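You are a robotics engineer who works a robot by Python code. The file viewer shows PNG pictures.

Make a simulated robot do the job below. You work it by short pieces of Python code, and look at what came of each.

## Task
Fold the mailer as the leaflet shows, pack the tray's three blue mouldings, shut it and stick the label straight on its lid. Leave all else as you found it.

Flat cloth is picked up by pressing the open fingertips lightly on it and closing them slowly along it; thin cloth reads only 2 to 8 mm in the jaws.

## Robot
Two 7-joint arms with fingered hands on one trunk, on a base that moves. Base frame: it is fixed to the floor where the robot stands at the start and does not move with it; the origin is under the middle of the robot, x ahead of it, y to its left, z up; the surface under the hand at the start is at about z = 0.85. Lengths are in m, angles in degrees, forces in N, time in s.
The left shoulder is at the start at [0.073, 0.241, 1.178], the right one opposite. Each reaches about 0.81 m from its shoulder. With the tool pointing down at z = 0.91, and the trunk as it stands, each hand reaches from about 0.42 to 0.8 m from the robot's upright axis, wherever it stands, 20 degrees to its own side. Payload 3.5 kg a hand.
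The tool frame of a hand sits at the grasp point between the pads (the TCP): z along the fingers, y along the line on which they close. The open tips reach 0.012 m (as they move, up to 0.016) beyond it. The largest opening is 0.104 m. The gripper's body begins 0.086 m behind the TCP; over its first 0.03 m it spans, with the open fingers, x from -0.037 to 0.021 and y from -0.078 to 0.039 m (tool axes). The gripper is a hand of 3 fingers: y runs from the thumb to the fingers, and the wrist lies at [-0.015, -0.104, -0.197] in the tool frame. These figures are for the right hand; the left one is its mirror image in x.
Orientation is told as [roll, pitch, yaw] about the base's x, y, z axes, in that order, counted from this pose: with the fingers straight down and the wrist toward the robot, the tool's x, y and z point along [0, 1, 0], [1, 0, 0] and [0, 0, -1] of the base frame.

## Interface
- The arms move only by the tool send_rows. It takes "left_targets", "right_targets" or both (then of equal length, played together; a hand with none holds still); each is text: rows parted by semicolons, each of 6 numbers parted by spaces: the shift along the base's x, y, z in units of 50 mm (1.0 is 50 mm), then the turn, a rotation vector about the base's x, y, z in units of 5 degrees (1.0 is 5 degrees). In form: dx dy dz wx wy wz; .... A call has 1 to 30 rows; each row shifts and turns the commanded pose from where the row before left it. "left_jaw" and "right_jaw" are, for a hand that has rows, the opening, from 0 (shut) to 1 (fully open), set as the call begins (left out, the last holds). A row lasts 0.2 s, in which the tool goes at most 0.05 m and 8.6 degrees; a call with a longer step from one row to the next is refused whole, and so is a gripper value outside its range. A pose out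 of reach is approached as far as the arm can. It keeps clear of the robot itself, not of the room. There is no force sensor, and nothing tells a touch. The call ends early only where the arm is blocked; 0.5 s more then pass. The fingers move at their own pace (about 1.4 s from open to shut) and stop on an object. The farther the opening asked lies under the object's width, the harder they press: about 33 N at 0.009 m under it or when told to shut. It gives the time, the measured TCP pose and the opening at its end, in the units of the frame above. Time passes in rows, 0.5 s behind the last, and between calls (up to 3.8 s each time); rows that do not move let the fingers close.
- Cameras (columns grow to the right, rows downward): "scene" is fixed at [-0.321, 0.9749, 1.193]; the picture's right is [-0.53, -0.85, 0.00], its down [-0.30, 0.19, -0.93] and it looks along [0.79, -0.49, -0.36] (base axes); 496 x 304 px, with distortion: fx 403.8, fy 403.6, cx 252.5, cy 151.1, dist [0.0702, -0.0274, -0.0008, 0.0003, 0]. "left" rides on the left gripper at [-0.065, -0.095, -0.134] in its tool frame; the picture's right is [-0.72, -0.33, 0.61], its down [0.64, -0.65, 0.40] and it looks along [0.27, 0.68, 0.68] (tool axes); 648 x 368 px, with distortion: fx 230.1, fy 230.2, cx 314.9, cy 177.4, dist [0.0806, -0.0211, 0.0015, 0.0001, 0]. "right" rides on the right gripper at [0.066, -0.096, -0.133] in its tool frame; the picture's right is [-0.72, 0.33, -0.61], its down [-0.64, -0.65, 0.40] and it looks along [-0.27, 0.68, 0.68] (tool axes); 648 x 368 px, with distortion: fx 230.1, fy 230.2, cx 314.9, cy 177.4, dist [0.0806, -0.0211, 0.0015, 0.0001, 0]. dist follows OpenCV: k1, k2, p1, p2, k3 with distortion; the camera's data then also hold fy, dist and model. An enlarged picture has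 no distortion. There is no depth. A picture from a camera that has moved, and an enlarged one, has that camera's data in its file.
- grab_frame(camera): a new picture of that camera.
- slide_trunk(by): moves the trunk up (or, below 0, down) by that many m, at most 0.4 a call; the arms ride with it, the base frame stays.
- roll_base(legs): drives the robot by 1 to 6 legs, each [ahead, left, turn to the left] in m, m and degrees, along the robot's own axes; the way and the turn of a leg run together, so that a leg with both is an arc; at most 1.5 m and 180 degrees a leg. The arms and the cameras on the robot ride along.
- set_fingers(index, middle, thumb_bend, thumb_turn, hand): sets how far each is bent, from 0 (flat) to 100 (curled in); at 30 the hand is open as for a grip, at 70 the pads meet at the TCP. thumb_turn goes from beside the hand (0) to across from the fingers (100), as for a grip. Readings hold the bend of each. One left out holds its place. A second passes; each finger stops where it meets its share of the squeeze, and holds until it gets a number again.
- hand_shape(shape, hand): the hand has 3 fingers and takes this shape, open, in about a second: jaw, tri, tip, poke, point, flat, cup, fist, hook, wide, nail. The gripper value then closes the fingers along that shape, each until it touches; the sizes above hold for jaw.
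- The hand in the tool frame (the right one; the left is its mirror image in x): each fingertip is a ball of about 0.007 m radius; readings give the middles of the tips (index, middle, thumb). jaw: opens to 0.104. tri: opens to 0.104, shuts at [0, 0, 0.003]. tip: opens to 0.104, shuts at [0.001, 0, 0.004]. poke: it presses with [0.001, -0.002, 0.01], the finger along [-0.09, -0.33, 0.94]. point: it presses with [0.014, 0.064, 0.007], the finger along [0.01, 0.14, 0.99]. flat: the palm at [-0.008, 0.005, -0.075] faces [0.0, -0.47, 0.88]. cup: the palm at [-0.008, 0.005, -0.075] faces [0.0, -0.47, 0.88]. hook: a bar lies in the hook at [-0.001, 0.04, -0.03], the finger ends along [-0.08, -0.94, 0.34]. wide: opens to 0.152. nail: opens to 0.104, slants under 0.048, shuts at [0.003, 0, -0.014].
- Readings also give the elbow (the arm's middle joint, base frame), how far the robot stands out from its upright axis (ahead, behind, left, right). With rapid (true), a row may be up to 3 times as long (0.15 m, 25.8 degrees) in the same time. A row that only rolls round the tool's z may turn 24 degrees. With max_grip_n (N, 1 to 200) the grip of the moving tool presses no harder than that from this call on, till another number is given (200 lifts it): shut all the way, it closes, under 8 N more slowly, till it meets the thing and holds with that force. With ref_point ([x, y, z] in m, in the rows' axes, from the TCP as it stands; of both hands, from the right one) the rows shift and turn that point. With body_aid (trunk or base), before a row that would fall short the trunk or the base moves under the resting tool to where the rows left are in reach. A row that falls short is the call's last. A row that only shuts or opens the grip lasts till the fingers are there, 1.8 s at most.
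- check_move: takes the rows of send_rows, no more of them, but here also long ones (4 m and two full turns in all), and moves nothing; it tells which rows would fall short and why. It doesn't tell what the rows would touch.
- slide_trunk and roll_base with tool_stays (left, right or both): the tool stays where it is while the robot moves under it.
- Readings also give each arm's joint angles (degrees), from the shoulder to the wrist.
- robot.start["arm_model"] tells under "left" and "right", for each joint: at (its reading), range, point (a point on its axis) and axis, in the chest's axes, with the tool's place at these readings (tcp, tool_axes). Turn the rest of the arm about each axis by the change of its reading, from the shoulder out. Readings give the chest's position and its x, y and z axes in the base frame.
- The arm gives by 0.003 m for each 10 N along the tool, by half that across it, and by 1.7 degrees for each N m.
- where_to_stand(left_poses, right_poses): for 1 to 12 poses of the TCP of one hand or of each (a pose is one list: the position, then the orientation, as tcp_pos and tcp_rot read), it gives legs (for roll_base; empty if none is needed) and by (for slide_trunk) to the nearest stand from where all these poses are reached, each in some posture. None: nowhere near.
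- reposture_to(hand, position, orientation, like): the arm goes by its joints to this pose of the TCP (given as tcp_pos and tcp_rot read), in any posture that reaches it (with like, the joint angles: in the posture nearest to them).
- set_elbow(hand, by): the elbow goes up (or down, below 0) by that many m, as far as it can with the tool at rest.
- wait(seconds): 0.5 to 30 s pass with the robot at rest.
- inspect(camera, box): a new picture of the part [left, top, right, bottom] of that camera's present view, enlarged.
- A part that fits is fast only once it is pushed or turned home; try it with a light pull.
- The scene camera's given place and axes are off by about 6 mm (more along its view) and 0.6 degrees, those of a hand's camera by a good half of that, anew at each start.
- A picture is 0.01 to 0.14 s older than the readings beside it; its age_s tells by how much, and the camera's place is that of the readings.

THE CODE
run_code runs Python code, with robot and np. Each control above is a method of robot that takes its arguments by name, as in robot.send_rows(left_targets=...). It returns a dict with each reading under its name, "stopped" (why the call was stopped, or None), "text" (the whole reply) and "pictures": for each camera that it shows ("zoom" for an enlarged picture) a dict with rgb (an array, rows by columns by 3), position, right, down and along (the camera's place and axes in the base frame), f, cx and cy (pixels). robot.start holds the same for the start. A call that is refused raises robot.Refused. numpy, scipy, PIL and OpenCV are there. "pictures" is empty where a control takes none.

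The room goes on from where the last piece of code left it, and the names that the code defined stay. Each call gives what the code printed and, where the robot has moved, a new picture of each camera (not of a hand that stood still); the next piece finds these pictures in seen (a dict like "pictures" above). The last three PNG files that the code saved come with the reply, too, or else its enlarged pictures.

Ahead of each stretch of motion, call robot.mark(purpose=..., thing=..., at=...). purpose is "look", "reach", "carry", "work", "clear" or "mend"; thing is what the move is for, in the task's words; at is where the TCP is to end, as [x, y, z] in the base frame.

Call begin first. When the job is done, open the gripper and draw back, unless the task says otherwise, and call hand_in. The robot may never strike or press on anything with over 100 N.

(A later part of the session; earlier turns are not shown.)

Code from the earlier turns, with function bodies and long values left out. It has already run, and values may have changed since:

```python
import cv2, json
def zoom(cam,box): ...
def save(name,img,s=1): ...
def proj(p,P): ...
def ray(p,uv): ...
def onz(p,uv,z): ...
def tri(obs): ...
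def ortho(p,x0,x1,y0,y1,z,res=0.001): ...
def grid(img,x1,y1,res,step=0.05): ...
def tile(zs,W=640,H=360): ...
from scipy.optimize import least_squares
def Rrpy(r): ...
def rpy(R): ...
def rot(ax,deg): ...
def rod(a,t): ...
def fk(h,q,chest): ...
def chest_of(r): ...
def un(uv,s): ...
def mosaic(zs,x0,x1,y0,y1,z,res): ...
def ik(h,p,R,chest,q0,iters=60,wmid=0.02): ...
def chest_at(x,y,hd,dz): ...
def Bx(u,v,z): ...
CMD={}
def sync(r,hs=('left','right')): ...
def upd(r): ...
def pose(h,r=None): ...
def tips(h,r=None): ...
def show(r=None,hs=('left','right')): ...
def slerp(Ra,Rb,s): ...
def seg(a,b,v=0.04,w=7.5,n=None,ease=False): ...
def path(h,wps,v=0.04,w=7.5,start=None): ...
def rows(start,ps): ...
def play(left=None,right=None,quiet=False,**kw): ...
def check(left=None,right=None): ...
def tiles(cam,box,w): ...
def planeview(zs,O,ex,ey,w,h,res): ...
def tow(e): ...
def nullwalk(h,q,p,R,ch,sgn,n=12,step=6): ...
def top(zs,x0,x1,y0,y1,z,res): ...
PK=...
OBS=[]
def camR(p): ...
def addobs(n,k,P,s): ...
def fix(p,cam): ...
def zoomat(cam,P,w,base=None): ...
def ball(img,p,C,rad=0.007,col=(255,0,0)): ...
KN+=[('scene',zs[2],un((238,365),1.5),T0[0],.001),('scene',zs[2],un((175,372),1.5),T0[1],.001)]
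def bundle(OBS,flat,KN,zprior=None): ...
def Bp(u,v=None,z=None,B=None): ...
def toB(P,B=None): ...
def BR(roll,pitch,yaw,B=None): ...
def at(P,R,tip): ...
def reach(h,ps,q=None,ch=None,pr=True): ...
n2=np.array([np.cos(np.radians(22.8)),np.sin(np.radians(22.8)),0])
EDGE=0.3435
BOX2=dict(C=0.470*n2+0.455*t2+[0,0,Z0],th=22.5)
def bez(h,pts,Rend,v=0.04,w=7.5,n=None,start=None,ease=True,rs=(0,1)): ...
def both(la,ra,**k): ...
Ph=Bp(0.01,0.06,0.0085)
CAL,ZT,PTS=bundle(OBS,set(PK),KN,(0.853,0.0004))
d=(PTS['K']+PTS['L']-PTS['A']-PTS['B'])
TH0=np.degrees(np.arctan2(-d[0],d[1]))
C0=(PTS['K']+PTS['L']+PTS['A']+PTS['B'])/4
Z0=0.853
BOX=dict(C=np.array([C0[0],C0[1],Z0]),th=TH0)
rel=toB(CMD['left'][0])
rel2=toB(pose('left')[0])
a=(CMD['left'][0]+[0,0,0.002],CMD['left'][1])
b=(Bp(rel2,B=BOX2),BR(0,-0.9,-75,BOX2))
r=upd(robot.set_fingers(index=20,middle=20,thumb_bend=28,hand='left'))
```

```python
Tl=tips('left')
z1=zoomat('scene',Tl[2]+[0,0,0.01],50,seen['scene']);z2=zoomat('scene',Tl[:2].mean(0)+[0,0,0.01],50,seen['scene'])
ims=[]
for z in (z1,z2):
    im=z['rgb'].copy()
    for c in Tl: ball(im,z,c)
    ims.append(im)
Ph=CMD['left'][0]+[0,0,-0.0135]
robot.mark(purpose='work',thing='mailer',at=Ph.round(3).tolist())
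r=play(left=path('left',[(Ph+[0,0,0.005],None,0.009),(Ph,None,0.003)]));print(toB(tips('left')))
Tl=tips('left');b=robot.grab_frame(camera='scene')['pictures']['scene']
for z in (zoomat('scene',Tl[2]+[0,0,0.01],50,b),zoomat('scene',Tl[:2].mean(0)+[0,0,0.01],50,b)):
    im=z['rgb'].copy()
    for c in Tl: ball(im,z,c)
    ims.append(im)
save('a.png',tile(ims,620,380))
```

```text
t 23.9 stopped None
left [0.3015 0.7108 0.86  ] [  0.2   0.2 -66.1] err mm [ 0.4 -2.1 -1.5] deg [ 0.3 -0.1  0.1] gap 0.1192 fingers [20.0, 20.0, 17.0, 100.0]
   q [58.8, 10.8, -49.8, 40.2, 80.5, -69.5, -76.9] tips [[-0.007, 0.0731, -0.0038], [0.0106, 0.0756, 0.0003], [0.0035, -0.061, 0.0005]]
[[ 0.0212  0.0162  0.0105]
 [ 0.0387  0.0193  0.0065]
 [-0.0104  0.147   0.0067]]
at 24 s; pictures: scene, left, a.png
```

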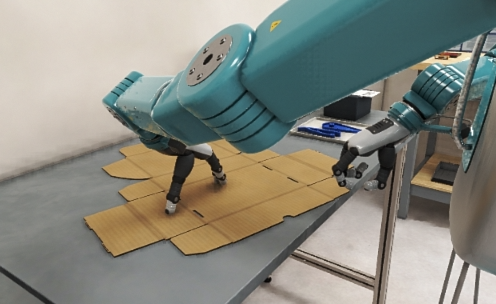

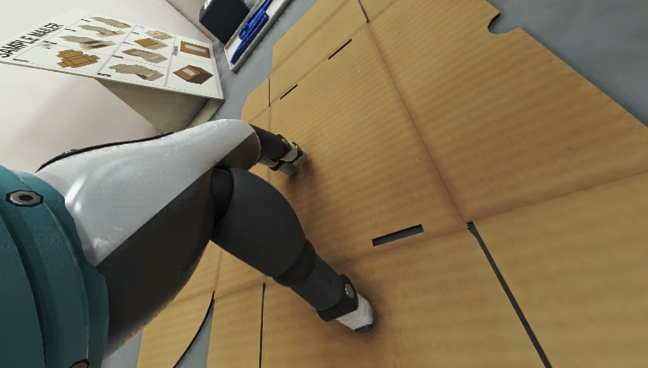

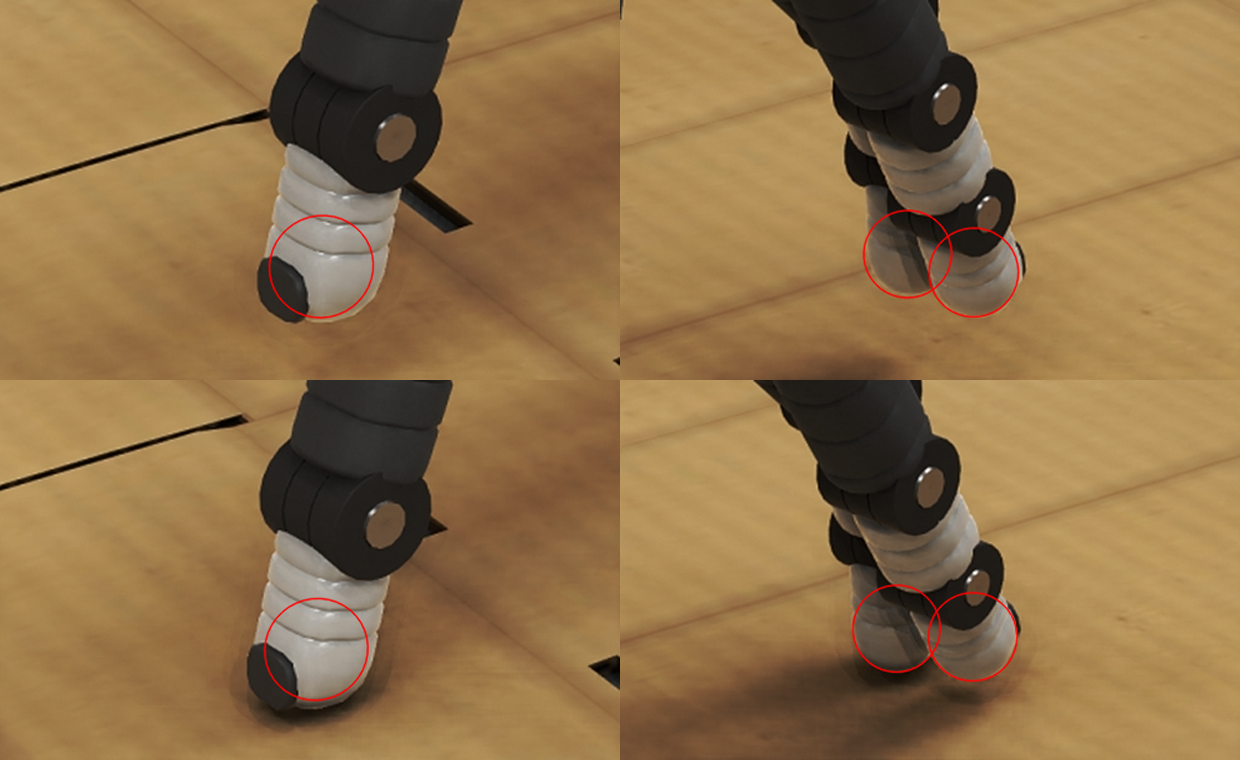

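```python
a=(CMD['left'][0]+[0,0,-0.002],CMD['left'][1])
rel=toB(pose('left')[0]);rel[2]=toB(a[0])[2]
b=(Bp(rel,B=BOX2),rot([0,0,1],BOX2['th']-BOX['th'])@a[1])
robot.mark(purpose='carry',thing='mailer',at=b[0].round(3).tolist())
r=play(left=[a]+seg(a,b,n=10,ease=True));print(toB(tips('left'),BOX2))
```

```text
t 26.6 stopped None
left [0.2299 0.6842 0.8607] [  0.3   0.1 -49.3] err mm [ 1.8 -0.6  1.2] deg [ 0.3 -0.2  0.2] gap 0.1187 fingers [20.0, 20.0, 13.0, 100.0]
   q [42.1, 28.4, -52.1, 84.6, 66.2, -59.6, -36.1] tips [[-0.007, 0.0731, -0.0038], [0.0113, 0.0775, 0.0009], [0.0066, -0.0605, -0.0006]]
[[ 0.0228  0.015   0.0113]
 [ 0.0416  0.0166  0.0067]
 [-0.006   0.1462  0.0084]]
at 27 s; pictures: scene, left
```

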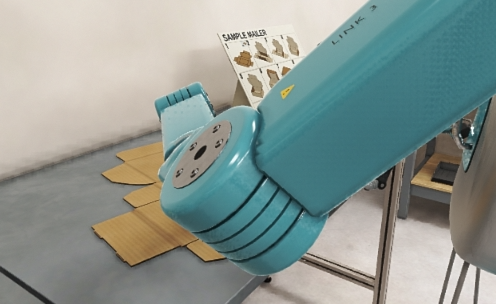

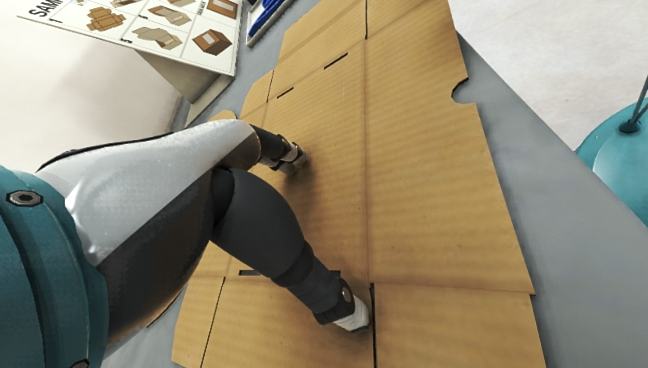

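```python
# the pattern: panel -> (parent, hinge point, hinge axis, outline), in metres, on the board's top
def mir(o): return [(u,-v) for u,v in o]
PAN={'base':(None,None,None,[(-76.5,-118.5),(76.5,-118.5),(76.5,118.5),(-76.5,118.5)]),
'front':('base',(-76.5,0),(0,1),[(-76.5,-115.5),(-148.5,-115.5),(-148.5,-11),(-138,0),(-148.5,11),(-148.5,115.5),(-76.5,115.5)]),
'back':('base',(76.5,0),(0,-1),[(76.5,-115.5),(149.5,-115.5),(149.5,115.5),(76.5,115.5)]),
'lid':('back',(149.5,0),(0,-1),[(149.5,-107.5),(298.7,-107.5),(298.7,107.5),(149.5,107.5)]),
'flap':('lid',(298.7,0),(0,-1),[(298.7,-102),(346,-102),(360,-96),(366,-82),(366,82),(360,96),(346,102),(298.7,102)])}
for s,n in ((1,'L'),(-1,'R')):
    f=(lambda o:o) if s>0 else mir
    PAN['fe'+n]=('front',(0,s*115.5),(s,0),f([(-79.5,115.5),(-79.5,184),(-83,187.3),(-131.3,187.3),(-144,162),(-147,115.5)]))
    PAN['be'+n]=('back',(0,s*115.5),(s,0),f([(80,115.5),(80,184),(84,187.3),(131.5,187.3),(144.5,162),(147.5,115.5)]))
    PAN['out'+n]=('base',(0,s*118.5),(s,0),f([(-78,118.5),(-78,192),(78,192),(78,118.5)]))
    PAN['br'+n]=('out'+n,(0,s*192),(s,0),f([(-74,192),(-74,198.5),(74,198.5),(74,192)]))
    PAN['in'+n]=('br'+n,(0,s*198.5),(s,0),f([(-74,198.5),(-70.7,269),(70.7,269),(74,198.5)]))
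    PAN['wing'+n]=('lid',(0,s*107.5),(s,0),f([(152,107.5),(156,122),(166,137),(180,149),(215,171),(270,171),(292,107.5)]))
ANG={k:0.0 for k in PAN}
def ptf(name,ang):
    par,hp,ax,_=PAN[name]
    if par is None: return np.eye(3),np.zeros(3)
    Rp,tp=ptf(par,ang);h=np.r_[np.array(hp)/1000,0];R=rot([*ax,0],ang[name])
    return Rp@R,tp+Rp@(h-R@h)
def ppt(name,u,v,w=0,ang=None,B=None):
    R,t=ptf(name,{**ANG,**(ang or {})});return Bp(R@np.array([u,v,w])/1000+t,B=B)
def overlay(p,ang=None,B=None,names=None,s=1,col=(255,0,0)):
    im=p['rgb'].copy()
    if s!=1: im=cv2.resize(im,None,fx=s,fy=s,interpolation=cv2.INTER_CUBIC)
    for n in names or PAN:
        o=PAN[n][3];P=np.array([ppt(n,u,v,0,ang,B) for u,v in o])
        for a,b in zip(P,np.roll(P,-1,0)):
            Q=a+(b-a)*np.linspace(0,1,12)[:,None];D=Q-p['position'];zz=D@p['along']
            ok=(zz>0.01)&(np.hypot(D@p['right'],D@p['down'])<1.8*zz)
            if ok.sum()>1: cv2.polylines(im,[np.round(((proj(p,Q[ok])+0.5)*s-0.5)*16).astype(np.int32)],False,col,1,cv2.LINE_AA,4)
    return im
def topB(zs,u0,u1,v0,v1,z=0,res=0.0004,B=None):
    B=B or BOX;R=rot([0,0,1],B['th']);return planeview(zs,Bp(u1,v1,z,B),-R[:,1],-R[:,0],v1-v0,u1-u0,res)
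def ftiles(cam,box,w): return [fix(p,cam) for p in tiles(cam,box,w)]
zl=ftiles('left',[160,0,600,368],200)
save('a.png',grid(topB(zl,-0.22,0.2,-0.3,0.2),0.2,0.2,0.0004))
```

```text
at 27 s; pictures: a.png
```

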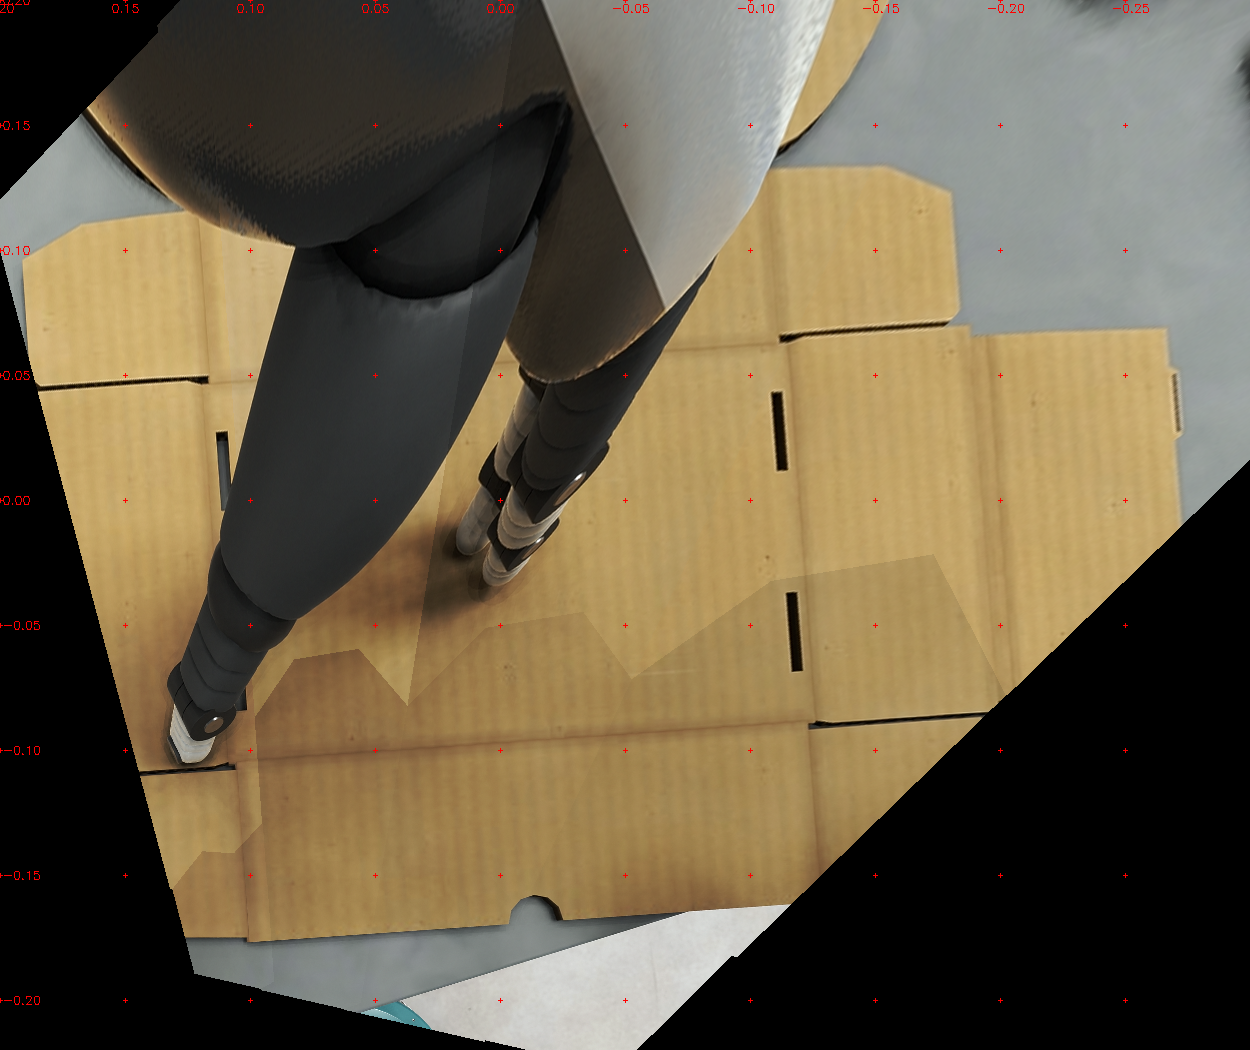

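```python
def fitbox(pairs,u1,v1,res,z=0):
    A=np.array([p[0] for p in pairs],float)/1000;Bw=np.array([Bp(u1-p[1][1]*res,v1-p[1][0]*res,z)[:2] for p in pairs])
    a=A-A.mean(0);b=Bw-Bw.mean(0);th=np.arctan2((a[:,0]*b[:,1]-a[:,1]*b[:,0]).sum(),(a*b).sum());R=rot([0,0,1],np.degrees(th))[:2,:2]
    c=Bw.mean(0)-R@A.mean(0);print('residual mm',np.round((Bw-A@R.T-c)*1000,1).tolist());return dict(C=np.r_[c,Z0],th=np.degrees(th))
BOX=fitbox([((70.7,-269),(1167,329)),((131.5,-187.3),(951,192)),((131.5,187.3),(23,260)),((-148.5,115.5),(247,942)),((40.5,-112.2),(779,431)),((-40.5,-112.2),(794,632))],0.2,0.2,0.0004);print(BOX)
for v in (-0.08,-0.1,-0.115,-0.13,-0.16): print(v,'overhang',EDGE-Bp(-0.1485,v,0)@n2)
print(toB(tips('left')),toB(tips('right')),toB(CMD['left'][0]))
r=upd(robot.set_fingers(index=0,middle=0,hand='right'));show(r,('right',))
```

```text
residual mm [[-0.2, -0.1], [-0.3, 0.5], [-0.7, -2.0], [0.5, -0.0], [0.1, 0.9], [0.6, 0.7]]
{'C': array([0.2847, 0.6173, 0.853 ]), 'th': np.float64(9.89571469263743)}
-0.08 overhang 0.004432577581940433
-0.1 overhang 0.008899037990548087
-0.115 overhang 0.01224888329700391
-0.13 overhang 0.015598728603459622
-0.16 overhang 0.022298419216371212
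[[-0.0111  0.009   0.0113]
 [ 0.0069  0.0146  0.0067]
 [-0.0678  0.1307  0.0084]] [[-0.1648 -0.1021  0.0411]
 [-0.1706 -0.1303  0.0692]
 [-0.184  -0.1311  0.0356]] [-0.0442  0.0762  0.0065]
t 28.0 stopped None
right [0.1358 0.4739 0.8772] [-0.2 -9.9 67.7] err mm [0.9 0.7 2.8] deg [-0.2 -0.1  0.2] gap 0.0699 fingers [28.0, 63.0, 49.0, 100.0]
   q [29.3, 46.7, -74.8, 129.7, 6.6, -50.8, 41.2] tips [[0.0089, 0.0666, -0.008], [-0.01, 0.0265, -0.0103], [0.0023, -0.0175, -0.0146]]
at 28 s; pictures: scene, right
```

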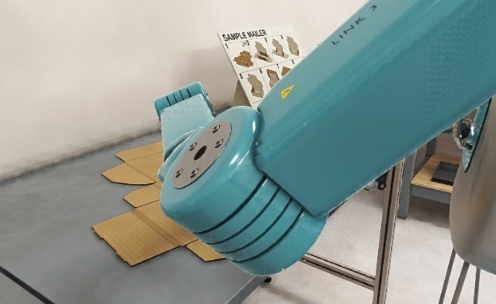

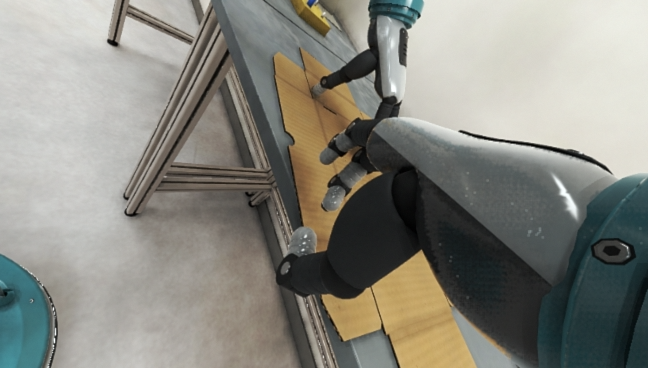

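```python
THK=np.array([0.0023,-0.0175,-0.0146])
Rr=BR(0,-10,52);Rl=BR(0,-0.5,-74)
c=CMD['left'][0];ph=Bp(0.008,0.085,0.0068)
pl=bez('left',[c+[0,0,0.025],ph+[0,0,0.03],ph+[0,0,0.004]],Rl,n=6)+[(ph+[0,0,0.001],Rl),(ph,Rl)]
pr=bez('right',[at(Bp(-0.168,-0.108,0.005),Rr,THK)[0]],Rr,n=8)
check(left=pl,right=pr)
robot.mark(purpose='reach',thing='mailer',at=pr[-1][0].round(3).tolist())
r=play(left=pl,right=pr);print(toB(tips('left')),toB(tips('right')))
```

```text
every row is in reach
left fingertips at the last pose, as now bent (base frame): [[0.305, 0.632, 0.863], [0.321, 0.637, 0.859], [0.258, 0.757, 0.859]]
right fingertips at the last pose, as now bent (base frame): [[0.171, 0.559, 0.866], [0.169, 0.514, 0.861], [0.138, 0.481, 0.859]]
t 30.1 stopped None
left [0.2781 0.7019 0.8595] [  0.1  -0.1 -64.1] err mm [ 0.1 -0.5 -0.3] deg [0.4 0.1 0. ] gap 0.119 fingers [20.0, 20.0, 13.0, 100.0]
   q [53.3, 17.3, -51.4, 56.0, 79.4, -67.5, -66.9] tips [[-0.007, 0.0731, -0.0038], [0.0109, 0.0764, 0.0], [0.0042, -0.0607, -0.0001]]
right [0.1483 0.4976 0.8458] [ 0.1 -9.7 62.1] err mm [-0.8 -0.8 -0.9] deg [-0.2  0.2  0.2] gap 0.1 fingers [0.0, 6.0, 50.0, 100.0]
   q [26.4, 39.2, -73.2, 121.3, 1.1, -52.0, 44.7] tips [[0.0111, 0.0952, -0.0243], [-0.0112, 0.0977, -0.0124], [0.0023, -0.0175, -0.0146]]
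[[ 0.0214  0.0123  0.0104]
 [ 0.0396  0.0141  0.0067]
 [-0.0047  0.144   0.0065]] [[-0.1087 -0.0168  0.0328]
 [-0.0884 -0.0269  0.0215]
 [-0.1688 -0.1086  0.0042]]
at 30 s; pictures: scene, right, left
```

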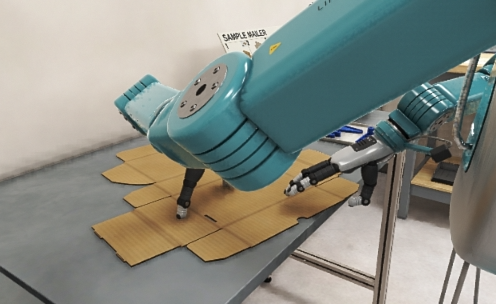

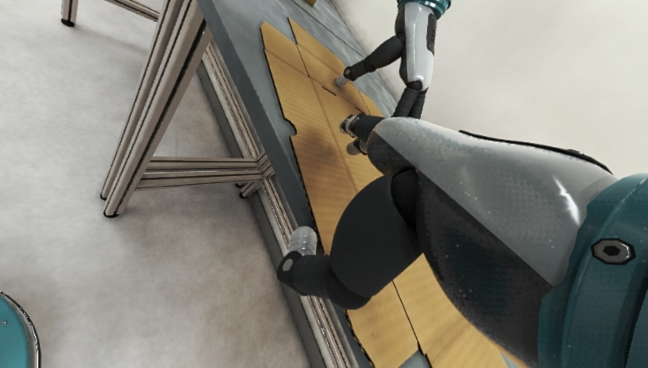

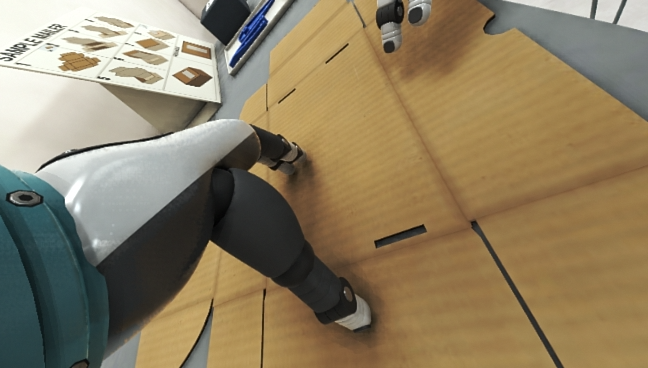

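```python
Rr=BR(0,-19,52)
def fw(phi,r,v=-0.110): return at(ppt('front',-76.5-r,v*1000,-10.5,{'front':phi}),Rr,THK)
pr=path('right',[(*at(Bp(-0.163,-0.112,-0.012),Rr,THK),0.012),(*fw(-1.5,70.5,-0.112),0.008)])
arc=[fw(p,np.interp(p,[14,45],[70.5,60]),np.interp(p,[14,45],[-0.112,-0.10])) for p in (4,9,14,21,29,37,46,55,64,73,82,90,97,102,105)]
pr+=arc
pl=[(CMD['left'][0]+[0,0,-0.002],CMD['left'][1])]
check(right=pr)
robot.mark(purpose='work',thing='mailer front wall',at=pr[-1][0].round(3).tolist())
r=play(left=pl,right=pr);print(toB(tips('left')),toB(tips('right')))
def G(cam): return fix(robot.grab_frame(camera=cam)['pictures'][cam],cam)
ANG.update(front=105)
gl=G('left');gs=G('scene')
save('a.png',overlay(gl,s=2));save('b.png',overlay(fix(zoom('scene',[150,140,390,287]),'scene'),s=2.5))
```

```text
every row is in reach
right fingertips at the last pose, as now bent (base frame): [[0.273, 0.602, 0.961], [0.295, 0.596, 0.95], [0.232, 0.505, 0.914]]
t 34.5 stopped None
left [0.282  0.7027 0.8622] [  0.6  -0.9 -63.7] err mm [4.  0.3 4.4] deg [-0.1 -0.7  0.4] gap 0.1196 fingers [20.0, 18.0, 12.0, 100.0]
   q [53.3, 17.2, -50.9, 55.9, 79.7, -66.9, -67.1] tips [[-0.007, 0.0731, -0.0038], [0.0134, 0.0793, 0.001], [0.0069, -0.061, -0.0008]]
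right [0.2419 0.5207 0.9066] [  0.2 -19.   61.9] err mm [-2.  -3.6  1. ] deg [0.1 0.2 0.1] gap 0.102 fingers [0.0, 0.0, 50.0, 100.0]
   q [38.0, 42.4, -69.9, 116.5, 11.0, -40.8, 43.3] tips [[0.0111, 0.0952, -0.0243], [-0.0105, 0.1056, -0.0195], [0.0029, -0.0197, -0.0133]]
[[0.0259 0.0126 0.0141]
 [0.0473 0.0123 0.0096]
 [0.0014 0.1451 0.0091]] [[-0.0169 -0.0163  0.1076]
 [ 0.0071 -0.0206  0.1064]
 [-0.0752 -0.1041  0.0598]]
at 35 s; pictures: scene, right, left, a.png, b.png
```

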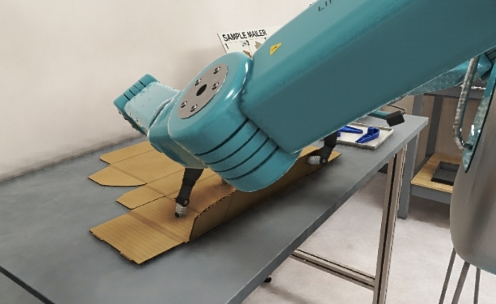

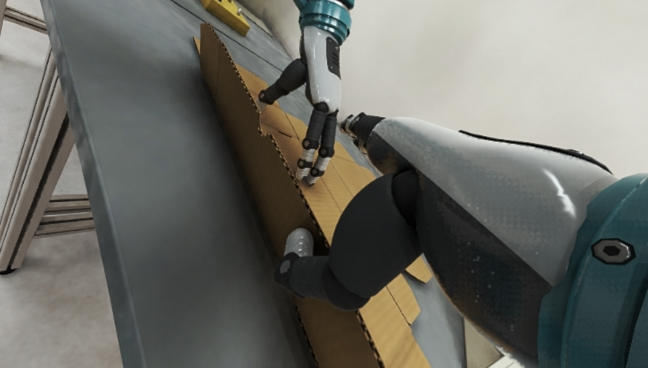

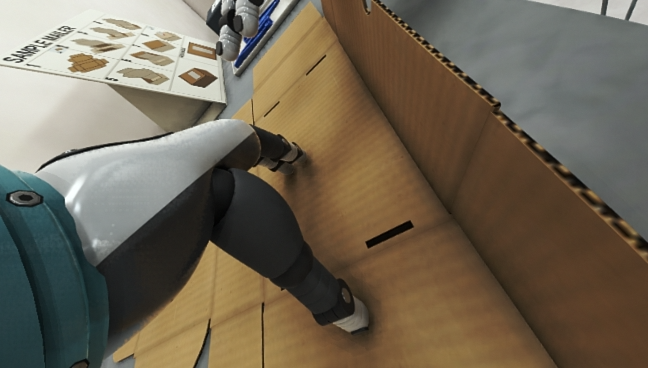

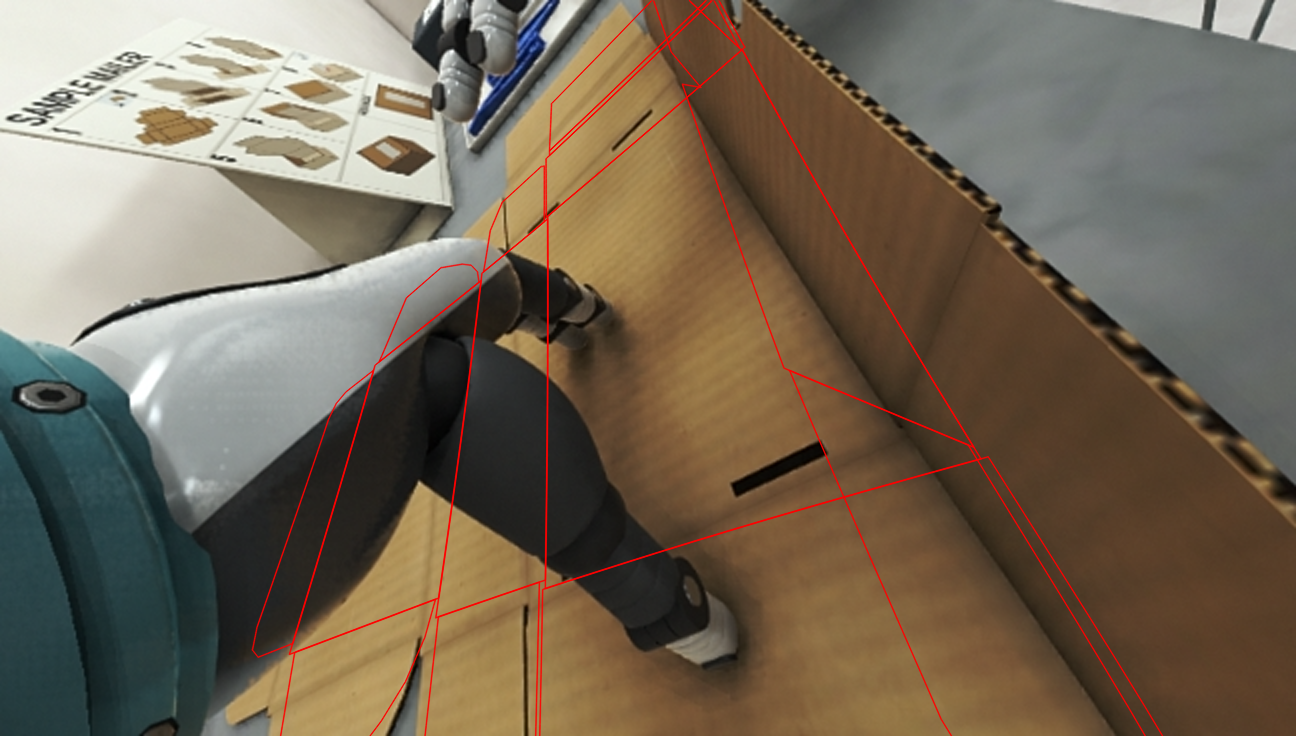

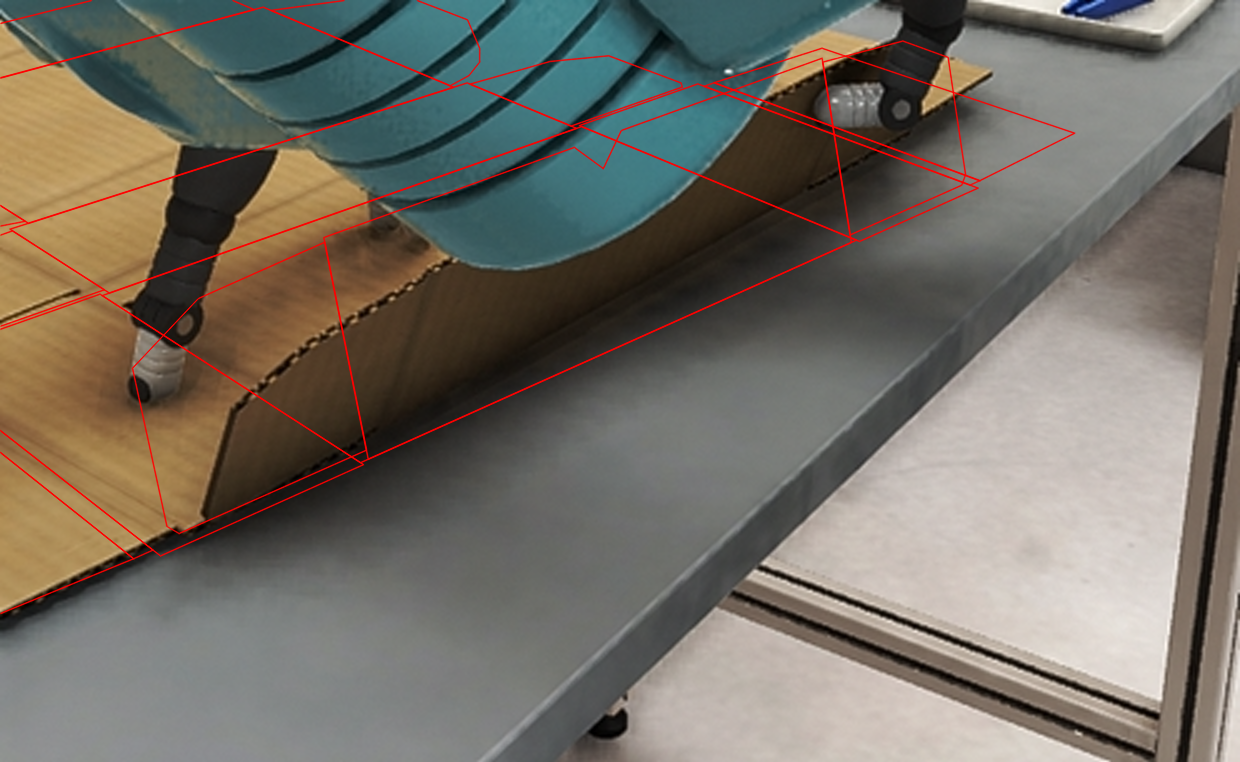

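```python
gr=G('right')
def Z(cam,box): return fix(zoom(cam,box),cam)
za=Z('left',[290,0,506,122]);zb=Z('left',[340,130,556,252]);zc=Z('right',[180,0,396,122]);zd=Z('scene',[80,180,230,272])
save('a.png',np.vstack([np.hstack([za['rgb'][:366],zb['rgb'][:366]]),np.hstack([zc['rgb'][:366],cv2.copyMakeBorder(zd['rgb'],0,366-zd['rgb'].shape[0],0,648-496,0)])]))
ze=Z('right',[240,150,456,272]);zf=Z('right',[270,246,486,368])
save('b.png',np.hstack([ze['rgb'][:366],zf['rgb'][:366]]))
```

```text
at 35 s; pictures: a.png, b.png
```

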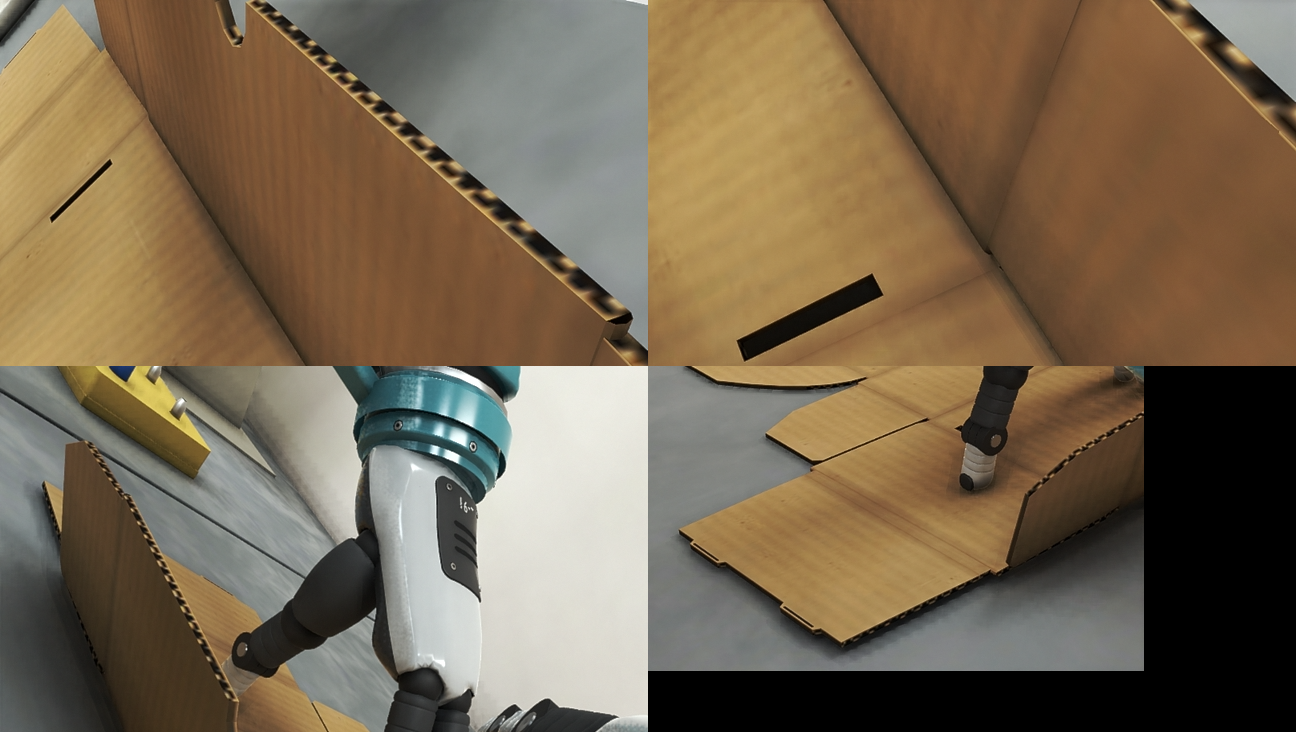

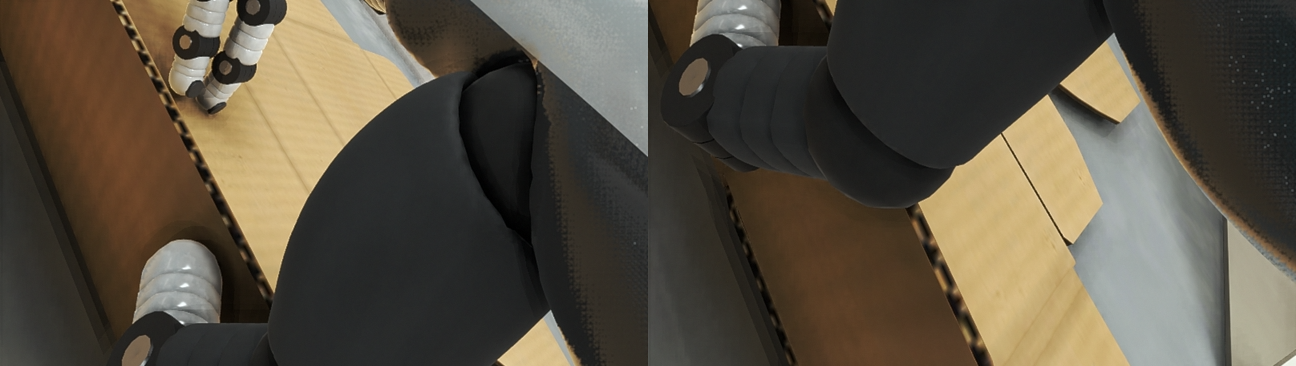

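```python
def BRm(B): return rot([0,0,1],B['th'])@rot([0,1,0],B.get('pi',0))@rot([1,0,0],B.get('ro',0))
def ppt(name,u,v,w=0,ang=None,B=None):
    B=B or BOX;R,t=ptf(name,{**ANG,**(ang or {})});return B['C']+BRm(B)@(R@np.array([u,v,w])/1000+t)
def fit(obs,angs=(),tilt=False,move=True,B0=None,prior=None):
    # obs: (picture, pixel, panel, (u,v,w)) or with two such points for 'somewhere on this edge'
    B0=B0 or BOX;rays=[ray(o[0],o[1])[0] for o in obs]
    def mk(x):
        B=dict(C=np.array([B0['C'][0],B0['C'][1],Z0])+np.array([x[0],x[1],x[3]])/1000,th=B0['th']+x[2],pi=x[4],ro=x[5])
        return B,{a:x[6+i] for i,a in enumerate(angs)}
    def f(x):
        B,A=mk(x);out=[]
        for o,d in zip(obs,rays):
            P=ppt(o[2],*o[3],ang=A,B=B)-o[0]['position']
            if len(o)>4:
                Q=ppt(o[2],*o[4],ang=A,B=B)-o[0]['position'];n=np.cross(d,Q-P);out+=[P@n/np.linalg.norm(n)*1000,0,0]
            else: out+=list((P-d*(P@d))*1000)
        out+=list(x[:3]*(0.002 if move else 50))+list(x[3:6]*(0.02 if tilt else 50))+[(x[6+i]-ANG[a])*0.002 for i,a in enumerate(angs)]
        return np.array(out)
    s=least_squares(f,np.r_[np.zeros(6),[ANG[a] for a in angs]],loss='soft_l1',f_scale=1.5);B,A=mk(s.x)
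    print('res',np.round(np.linalg.norm(s.fun[:3*len(obs)].reshape(-1,3),axis=1),1));print('C',B['C'],'th %.1f pi %.1f ro %.1f'%(B['th'],B['pi'],B['ro']),{k:round(v,1) for k,v in A.items()})
    return B,A
obs=[(zb,(225,274),'base',(-56.3,110,0)),(zb,(89,341),'base',(-24.7,110,0)),(zb,(97,361),'base',(-24.7,114.5,0)),(za,(111,160),'base',(-56.3,-114.5,0)),(za,(51,222),'base',(-24.7,-110,0)),
(za,(64,6),'inR',(-70.7,-269,0)),(za,(607,322),'front',(-148.5,115.5,0)),(za,(247,3),'front',(-148.5,11,0)),(zd,(31,164),'inL',(70.7,269,0)),(zd,(193,274),'inL',(-70.7,269,0)),(zd,(118,68),'beL',(131.5,187.3,0)),(zd,(377,127),'feL',(-131.3,187.3,0)),(zf,(454,204),'beR',(131.5,-187.3,0)),(zf,(427,263),'outR',(78,-192,0))]
B,A=fit(obs,('front',),tilt=True)
```

```text
res [0.5 0.6 0.6 0.5 0.3 0.6 0.7 0.6 1.1 3.4 1.5 1.8 0.9 0.9]
C [0.3079 0.6195 0.8566] th 15.7 pi 0.7 ro -1.3 {'front': np.float64(66.1)}
at 35 s; pictures: none, as the robot has not moved
```

```python
BOX=dict(C=np.r_[B['C'][:2],Z0],th=B['th']);ANG['front']=66
print(toB(tips('left')),toB(tips('right')))
def fw(phi,r,v,R): return at(ppt('front',-76.5-r,v*1000,-10.5,{'front':phi}),R,THK)
Ra=CMD['right'][1];Rb_=BR(0,-14,12)
pr=[fw(p,r_,v,slerp(Ra,Rb_,s)) for p,r_,v,s in ((62,61,-0.106,0),(52,61,-0.106,0.02),(42,61,-0.106,0.1),(32,62,-0.10,0.25),(26,62,-0.088,0.42),(23,62,-0.072,0.6),(22,62,-0.057,0.77),(22,62,-0.047,0.92),(22,62,-0.044,1))]
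check(right=pr)
robot.mark(purpose='mend',thing='mailer front wall',at=pr[-1][0].round(3).tolist())
r=play(right=pr);print(toB(tips('left')),toB(tips('right')));show(r,('left',))
za=Z('left',[290,0,506,122]);zb=Z('left',[340,130,556,252]);zc=Z('left',[432,20,648,142]);zd=Z('scene',[80,180,230,272])
def quad(zs,W=648,H=366):
    ims=[]
    for z in zs:
        a=z['rgb'] if isinstance(z,dict) else z;a=a[:H,:W];ims.append(cv2.copyMakeBorder(a,0,H-a.shape[0],0,W-a.shape[1],0))
    if len(ims)%2: ims.append(np.zeros_like(ims[0]))
    return np.vstack([np.hstack(ims[i:i+2]) for i in range(0,len(ims),2)])
save('a.png',quad([za,zb,zc,zd]))
```

```text
[[ 0.0041  0.014   0.0141]
 [ 0.0254  0.0116  0.0096]
 [-0.0068  0.1483  0.0091]] [[-0.0414 -0.0104  0.1076]
 [-0.0179 -0.0171  0.1064]
 [-0.1083 -0.0918  0.0598]]
every row is in reach
right fingertips at the last pose, as now bent (base frame): [[0.278, 0.597, 0.904], [0.298, 0.583, 0.901], [0.185, 0.539, 0.865]]
t 37.5 stopped None
right [0.2075 0.5467 0.8561] [  0.3 -14.1  27.6] err mm [ 1.2 -0.6 -0.5] deg [ 0.3  0.  -0.1] gap 0.1007 fingers [0.0, 0.0, 50.0, 100.0]
   q [19.4, 17.1, -62.6, 109.5, -22.5, -74.1, 62.0] tips [[0.0111, 0.0952, -0.0243], [-0.0105, 0.1056, -0.0195], [0.0029, -0.0184, -0.0148]]
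[[ 0.0017  0.0122  0.0113]
 [ 0.0203  0.0126  0.0066]
 [-0.0088  0.1455  0.0056]] [[-0.0341 -0.0144  0.0499]
 [-0.0186 -0.0332  0.0477]
 [-0.1379 -0.0445  0.013 ]]
t 37.5 stopped None
left [0.2806 0.7005 0.8602] [  0.3  -0.3 -64.1] err mm [ 2.6 -1.9  2.4] deg [ 0.3 -0.2  0. ] gap 0.1186 fingers [20.0, 20.0, 13.0, 100.0]
   q [53.4, 17.0, -51.3, 55.8, 79.4, -67.3, -67.0] tips [[-0.007, 0.0731, -0.0038], [0.0114, 0.076, 0.0011], [0.0062, -0.06, 0.0013]]
at 37 s; pictures: scene, right, a.png
```

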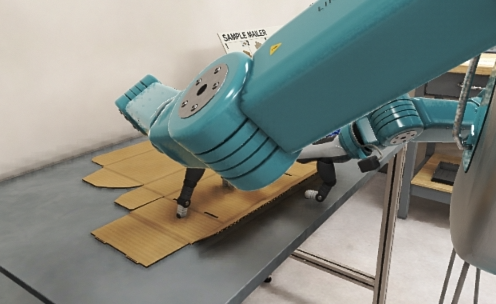

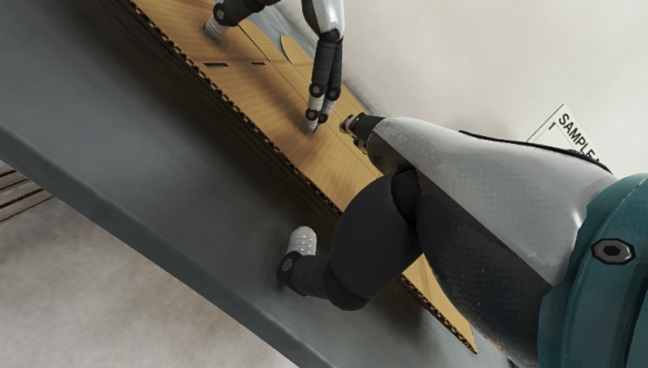

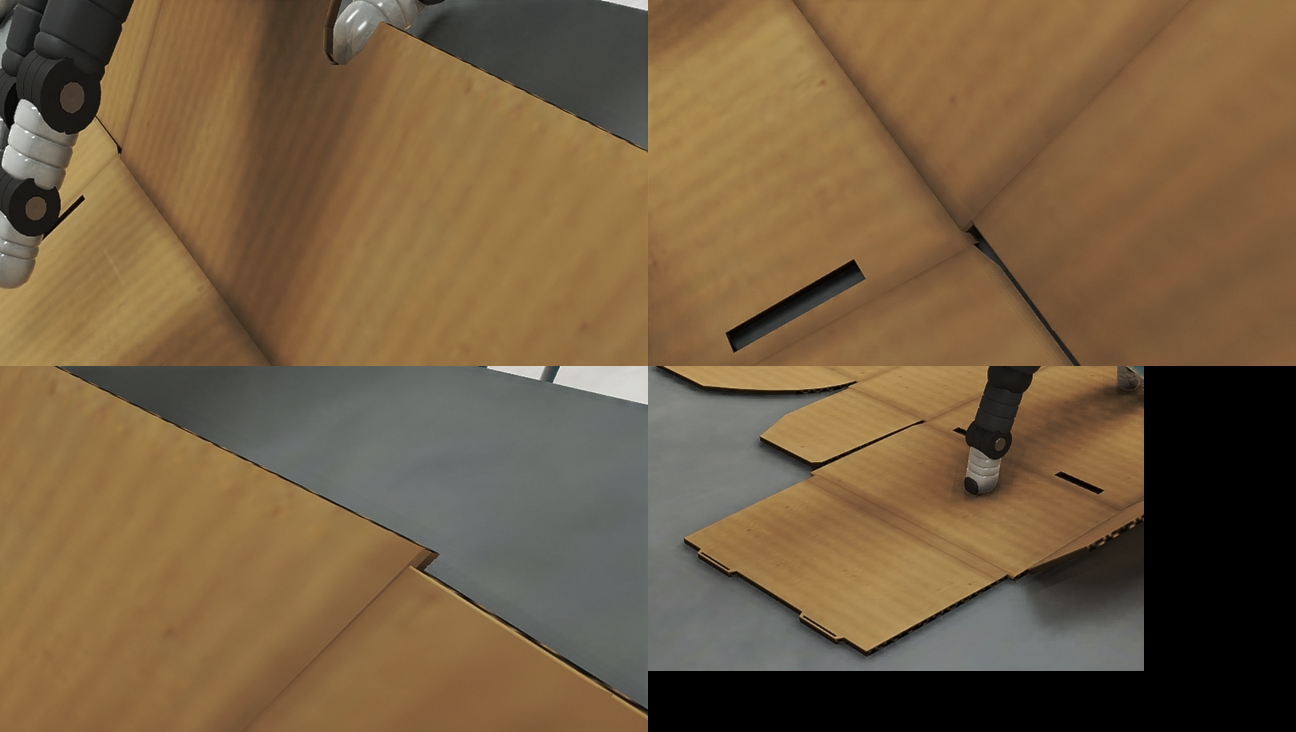

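```python
ANG['front']=30
obs=[(zb,(207,260),'base',(-56.3,110,0)),(zb,(78,333),'base',(-24.7,110,0)),(zb,(86,352),'base',(-24.7,114.5,0)),(za,(84,196),'base',(-56.3,-114.5,0)),
(zc,(425,181),'front',(-148.5,115.5,0)),(za,(384,23),'front',(-148.5,11,0)),(zd,(36,175),'inL',(70.7,269,0)),(zd,(219,286),'inL',(-70.7,269,0)),(zd,(113,71),'beL',(131.5,187.3,0)),(za,(120,152),'base',(-76.5,-116,0))]
B,A=fit(obs,('front',),tilt=True)
z1=zoomat('right',tips('right')[2],108);z2=zoomat('scene',tips('right')[2],60);save('a.png',quad([z1,z2]))
```

```text
res [0.6 1.  1.  1.3 0.9 0.3 1.2 0.5 1.4 0.7]
C [0.3137 0.6194 0.852 ] th 19.0 pi 0.0 ro -0.2 {'front': np.float64(35.4)}
at 37 s; pictures: a.png
```

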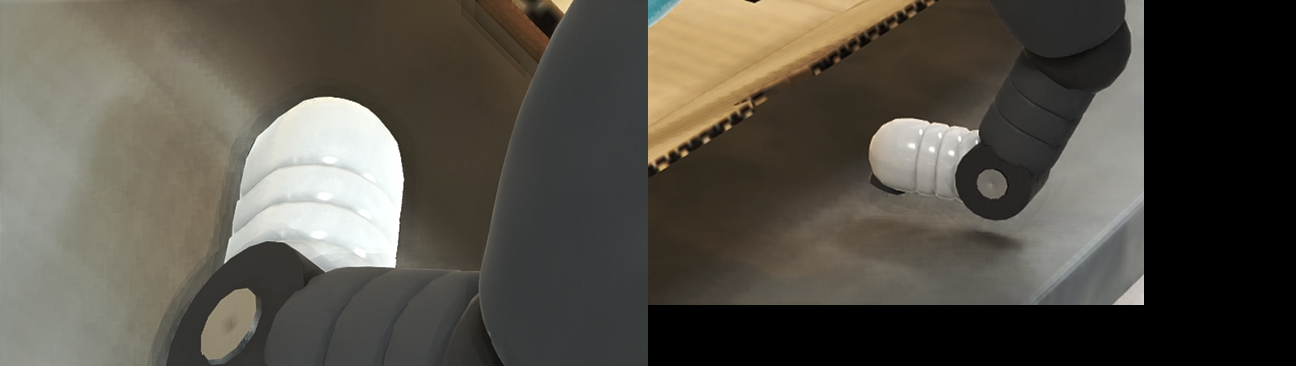

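```python
BOX=dict(C=np.r_[B['C'][:2],Z0],th=B['th']);ANG['front']=35.4
print(toB(tips('left')),toB(tips('right')))
Ra=CMD['right'][1];Rb_=BR(0,-14,4)
pr=[fw(p,62,v,slerp(Ra,Rb_,s)) for p,v,s in ((22,-0.038,0),(30,-0.035,0.1),(40,-0.032,0.2),(51,-0.030,0.4),(62,-0.030,0.6),(73,-0.030,0.8),(84,-0.030,1),(95,-0.030,1),(106,-0.030,1),(116,-0.030,1),(125,-0.030,1),(131,-0.030,1),(132,-0.030,1),(124,-0.030,1),(110,-0.030,1),(96,-0.030,1),(82,-0.030,1),(72,-0.030,1))]
c=CMD['left'];pl=[(c[0]+[0,0,-0.003],c[1])]
check(right=pr)
robot.mark(purpose='work',thing='mailer front wall',at=pr[12][0].round(3).tolist())
r=play(left=pl,right=pr);print(toB(tips('left')),toB(tips('right')))
za=Z('left',[290,0,506,122]);zb=Z('left',[340,130,556,252]);zc=Z('left',[432,60,648,182]);zd=Z('scene',[80,180,230,272])
save('a.png',quad([za,zb,zc,zd]))
```

```text
[[-0.0031  0.0141  0.0113]
 [ 0.0156  0.0134  0.0066]
 [-0.0059  0.1478  0.0056]] [[-0.0403 -0.0104  0.0499]
 [-0.0259 -0.03    0.0477]
 [-0.1457 -0.0345  0.013 ]]
every row is in reach
right fingertips at the last pose, as now bent (base frame): [[0.319, 0.606, 0.946], [0.338, 0.59, 0.943], [0.223, 0.555, 0.909]]
t 41.6 stopped None
left [0.2812 0.7005 0.8589] [  0.3  -0.8 -63.9] err mm [ 3.2 -1.9  4.1] deg [-0.1 -0.4  0.2] gap 0.12 fingers [20.0, 22.0, 12.0, 100.0]
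   q [53.2, 17.0, -51.0, 55.5, 79.7, -67.0, -67.6] tips [[-0.007, 0.0731, -0.0038], [0.012, 0.073, 0.0013], [0.007, -0.0599, -0.0001]]
right [0.243  0.5607 0.8989] [  0.1 -14.1  23.2] err mm [-0.4 -1.8  0.1] deg [ 0.1 -0.1  0.2] gap 0.1007 fingers [0.0, 0.0, 50.0, 100.0]
   q [25.7, 13.3, -59.1, 109.0, -18.1, -81.6, 59.5] tips [[0.0111, 0.0952, -0.0243], [-0.0106, 0.105, -0.0184], [0.0029, -0.0184, -0.0148]]
[[-0.0022  0.0139  0.0107]
 [ 0.0166  0.0163  0.0057]
 [-0.0047  0.1476  0.0052]] [[-0.0006 -0.0151  0.0927]
 [ 0.0119 -0.0359  0.0893]
 [-0.1076 -0.0311  0.0558]]
at 42 s; pictures: scene, right, a.png
```

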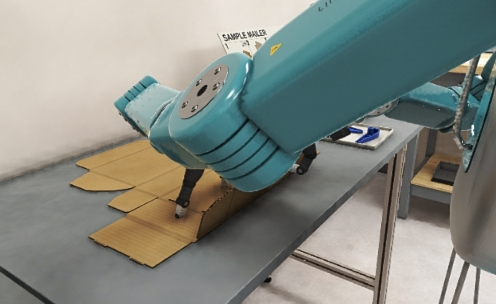

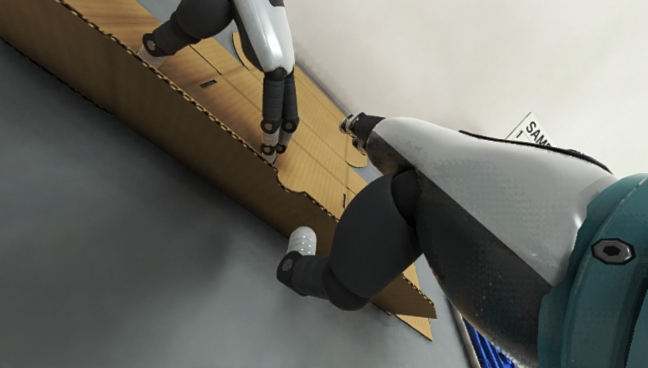

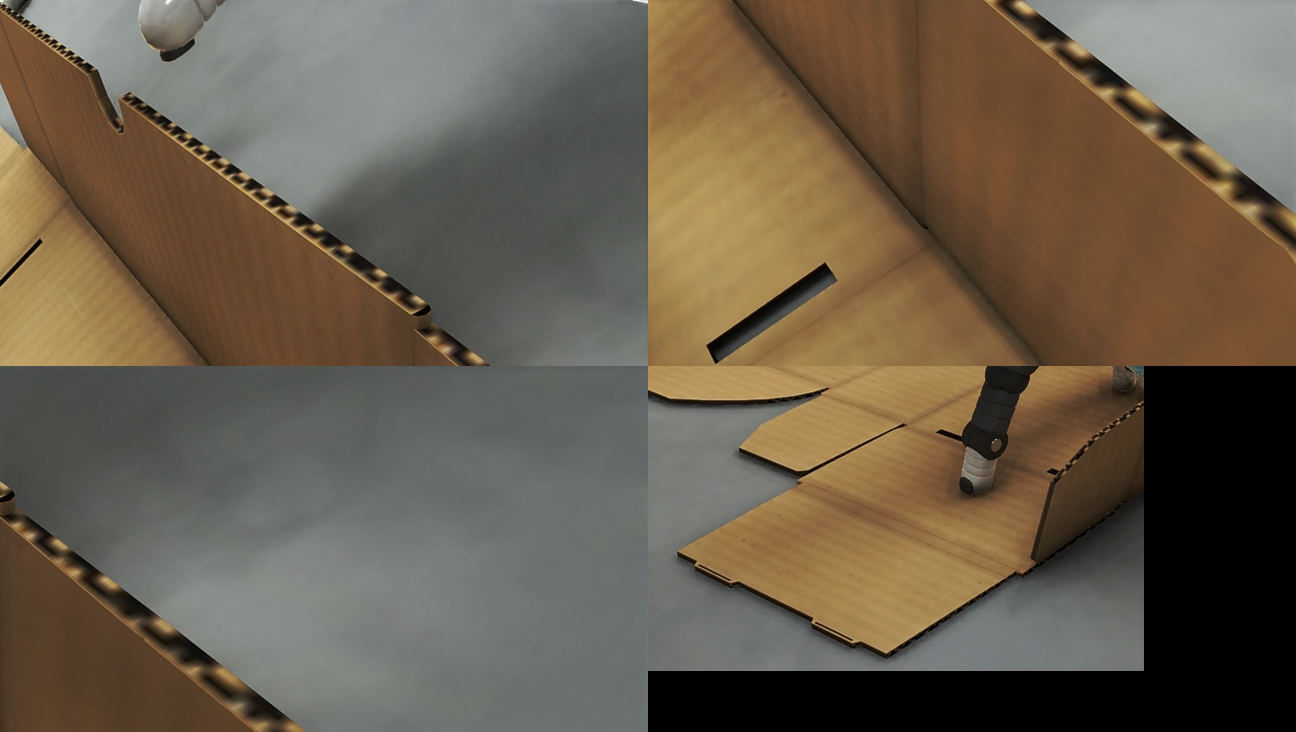

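```python
ANG['front']=70
obs=[(zb,(177,263),'base',(-56.3,110,0)),(zb,(59,346),'base',(-24.7,110,0)),(zb,(189,280),'base',(-56.3,114.5,0)),(za,(41,239),'base',(-56.3,-114.5,0)),
(za,(417,315),'front',(-148.5,115.5,0)),(za,(120,98),'front',(-148.5,11,0)),(zd,(29,186),'inL',(70.7,269,0)),(zd,(237,288),'inL',(-70.7,269,0)),(zd,(91,83),'beL',(131.5,187.3,0)),(za,(72,203),'base',(-76.5,-116,0))]
B,A=fit(obs,('front',),tilt=True)
BOX=dict(C=np.r_[B['C'][:2],Z0],th=B['th']);ANG.update(A)
print(toB(tips('left')),toB(tips('right')))
save('a.png',overlay(G('right'),s=2));save('b.png',overlay(G('left'),s=2))
```

```text
res [0.4 0.7 0.4 0.5 0.3 0.5 0.5 0.3 0.9 0.8]
C [0.3283 0.6277 0.8504] th 24.1 pi -0.0 ro 0.0 {'front': np.float64(71.5)}
[[-0.0177  0.0125  0.0107]
 [ 0.0013  0.0132  0.0057]
 [-0.0083  0.1458  0.0052]] [[-0.0187 -0.0166  0.0927]
 [-0.0081 -0.0385  0.0893]
 [-0.1266 -0.023   0.0558]]
at 42 s; pictures: a.png, b.png
```

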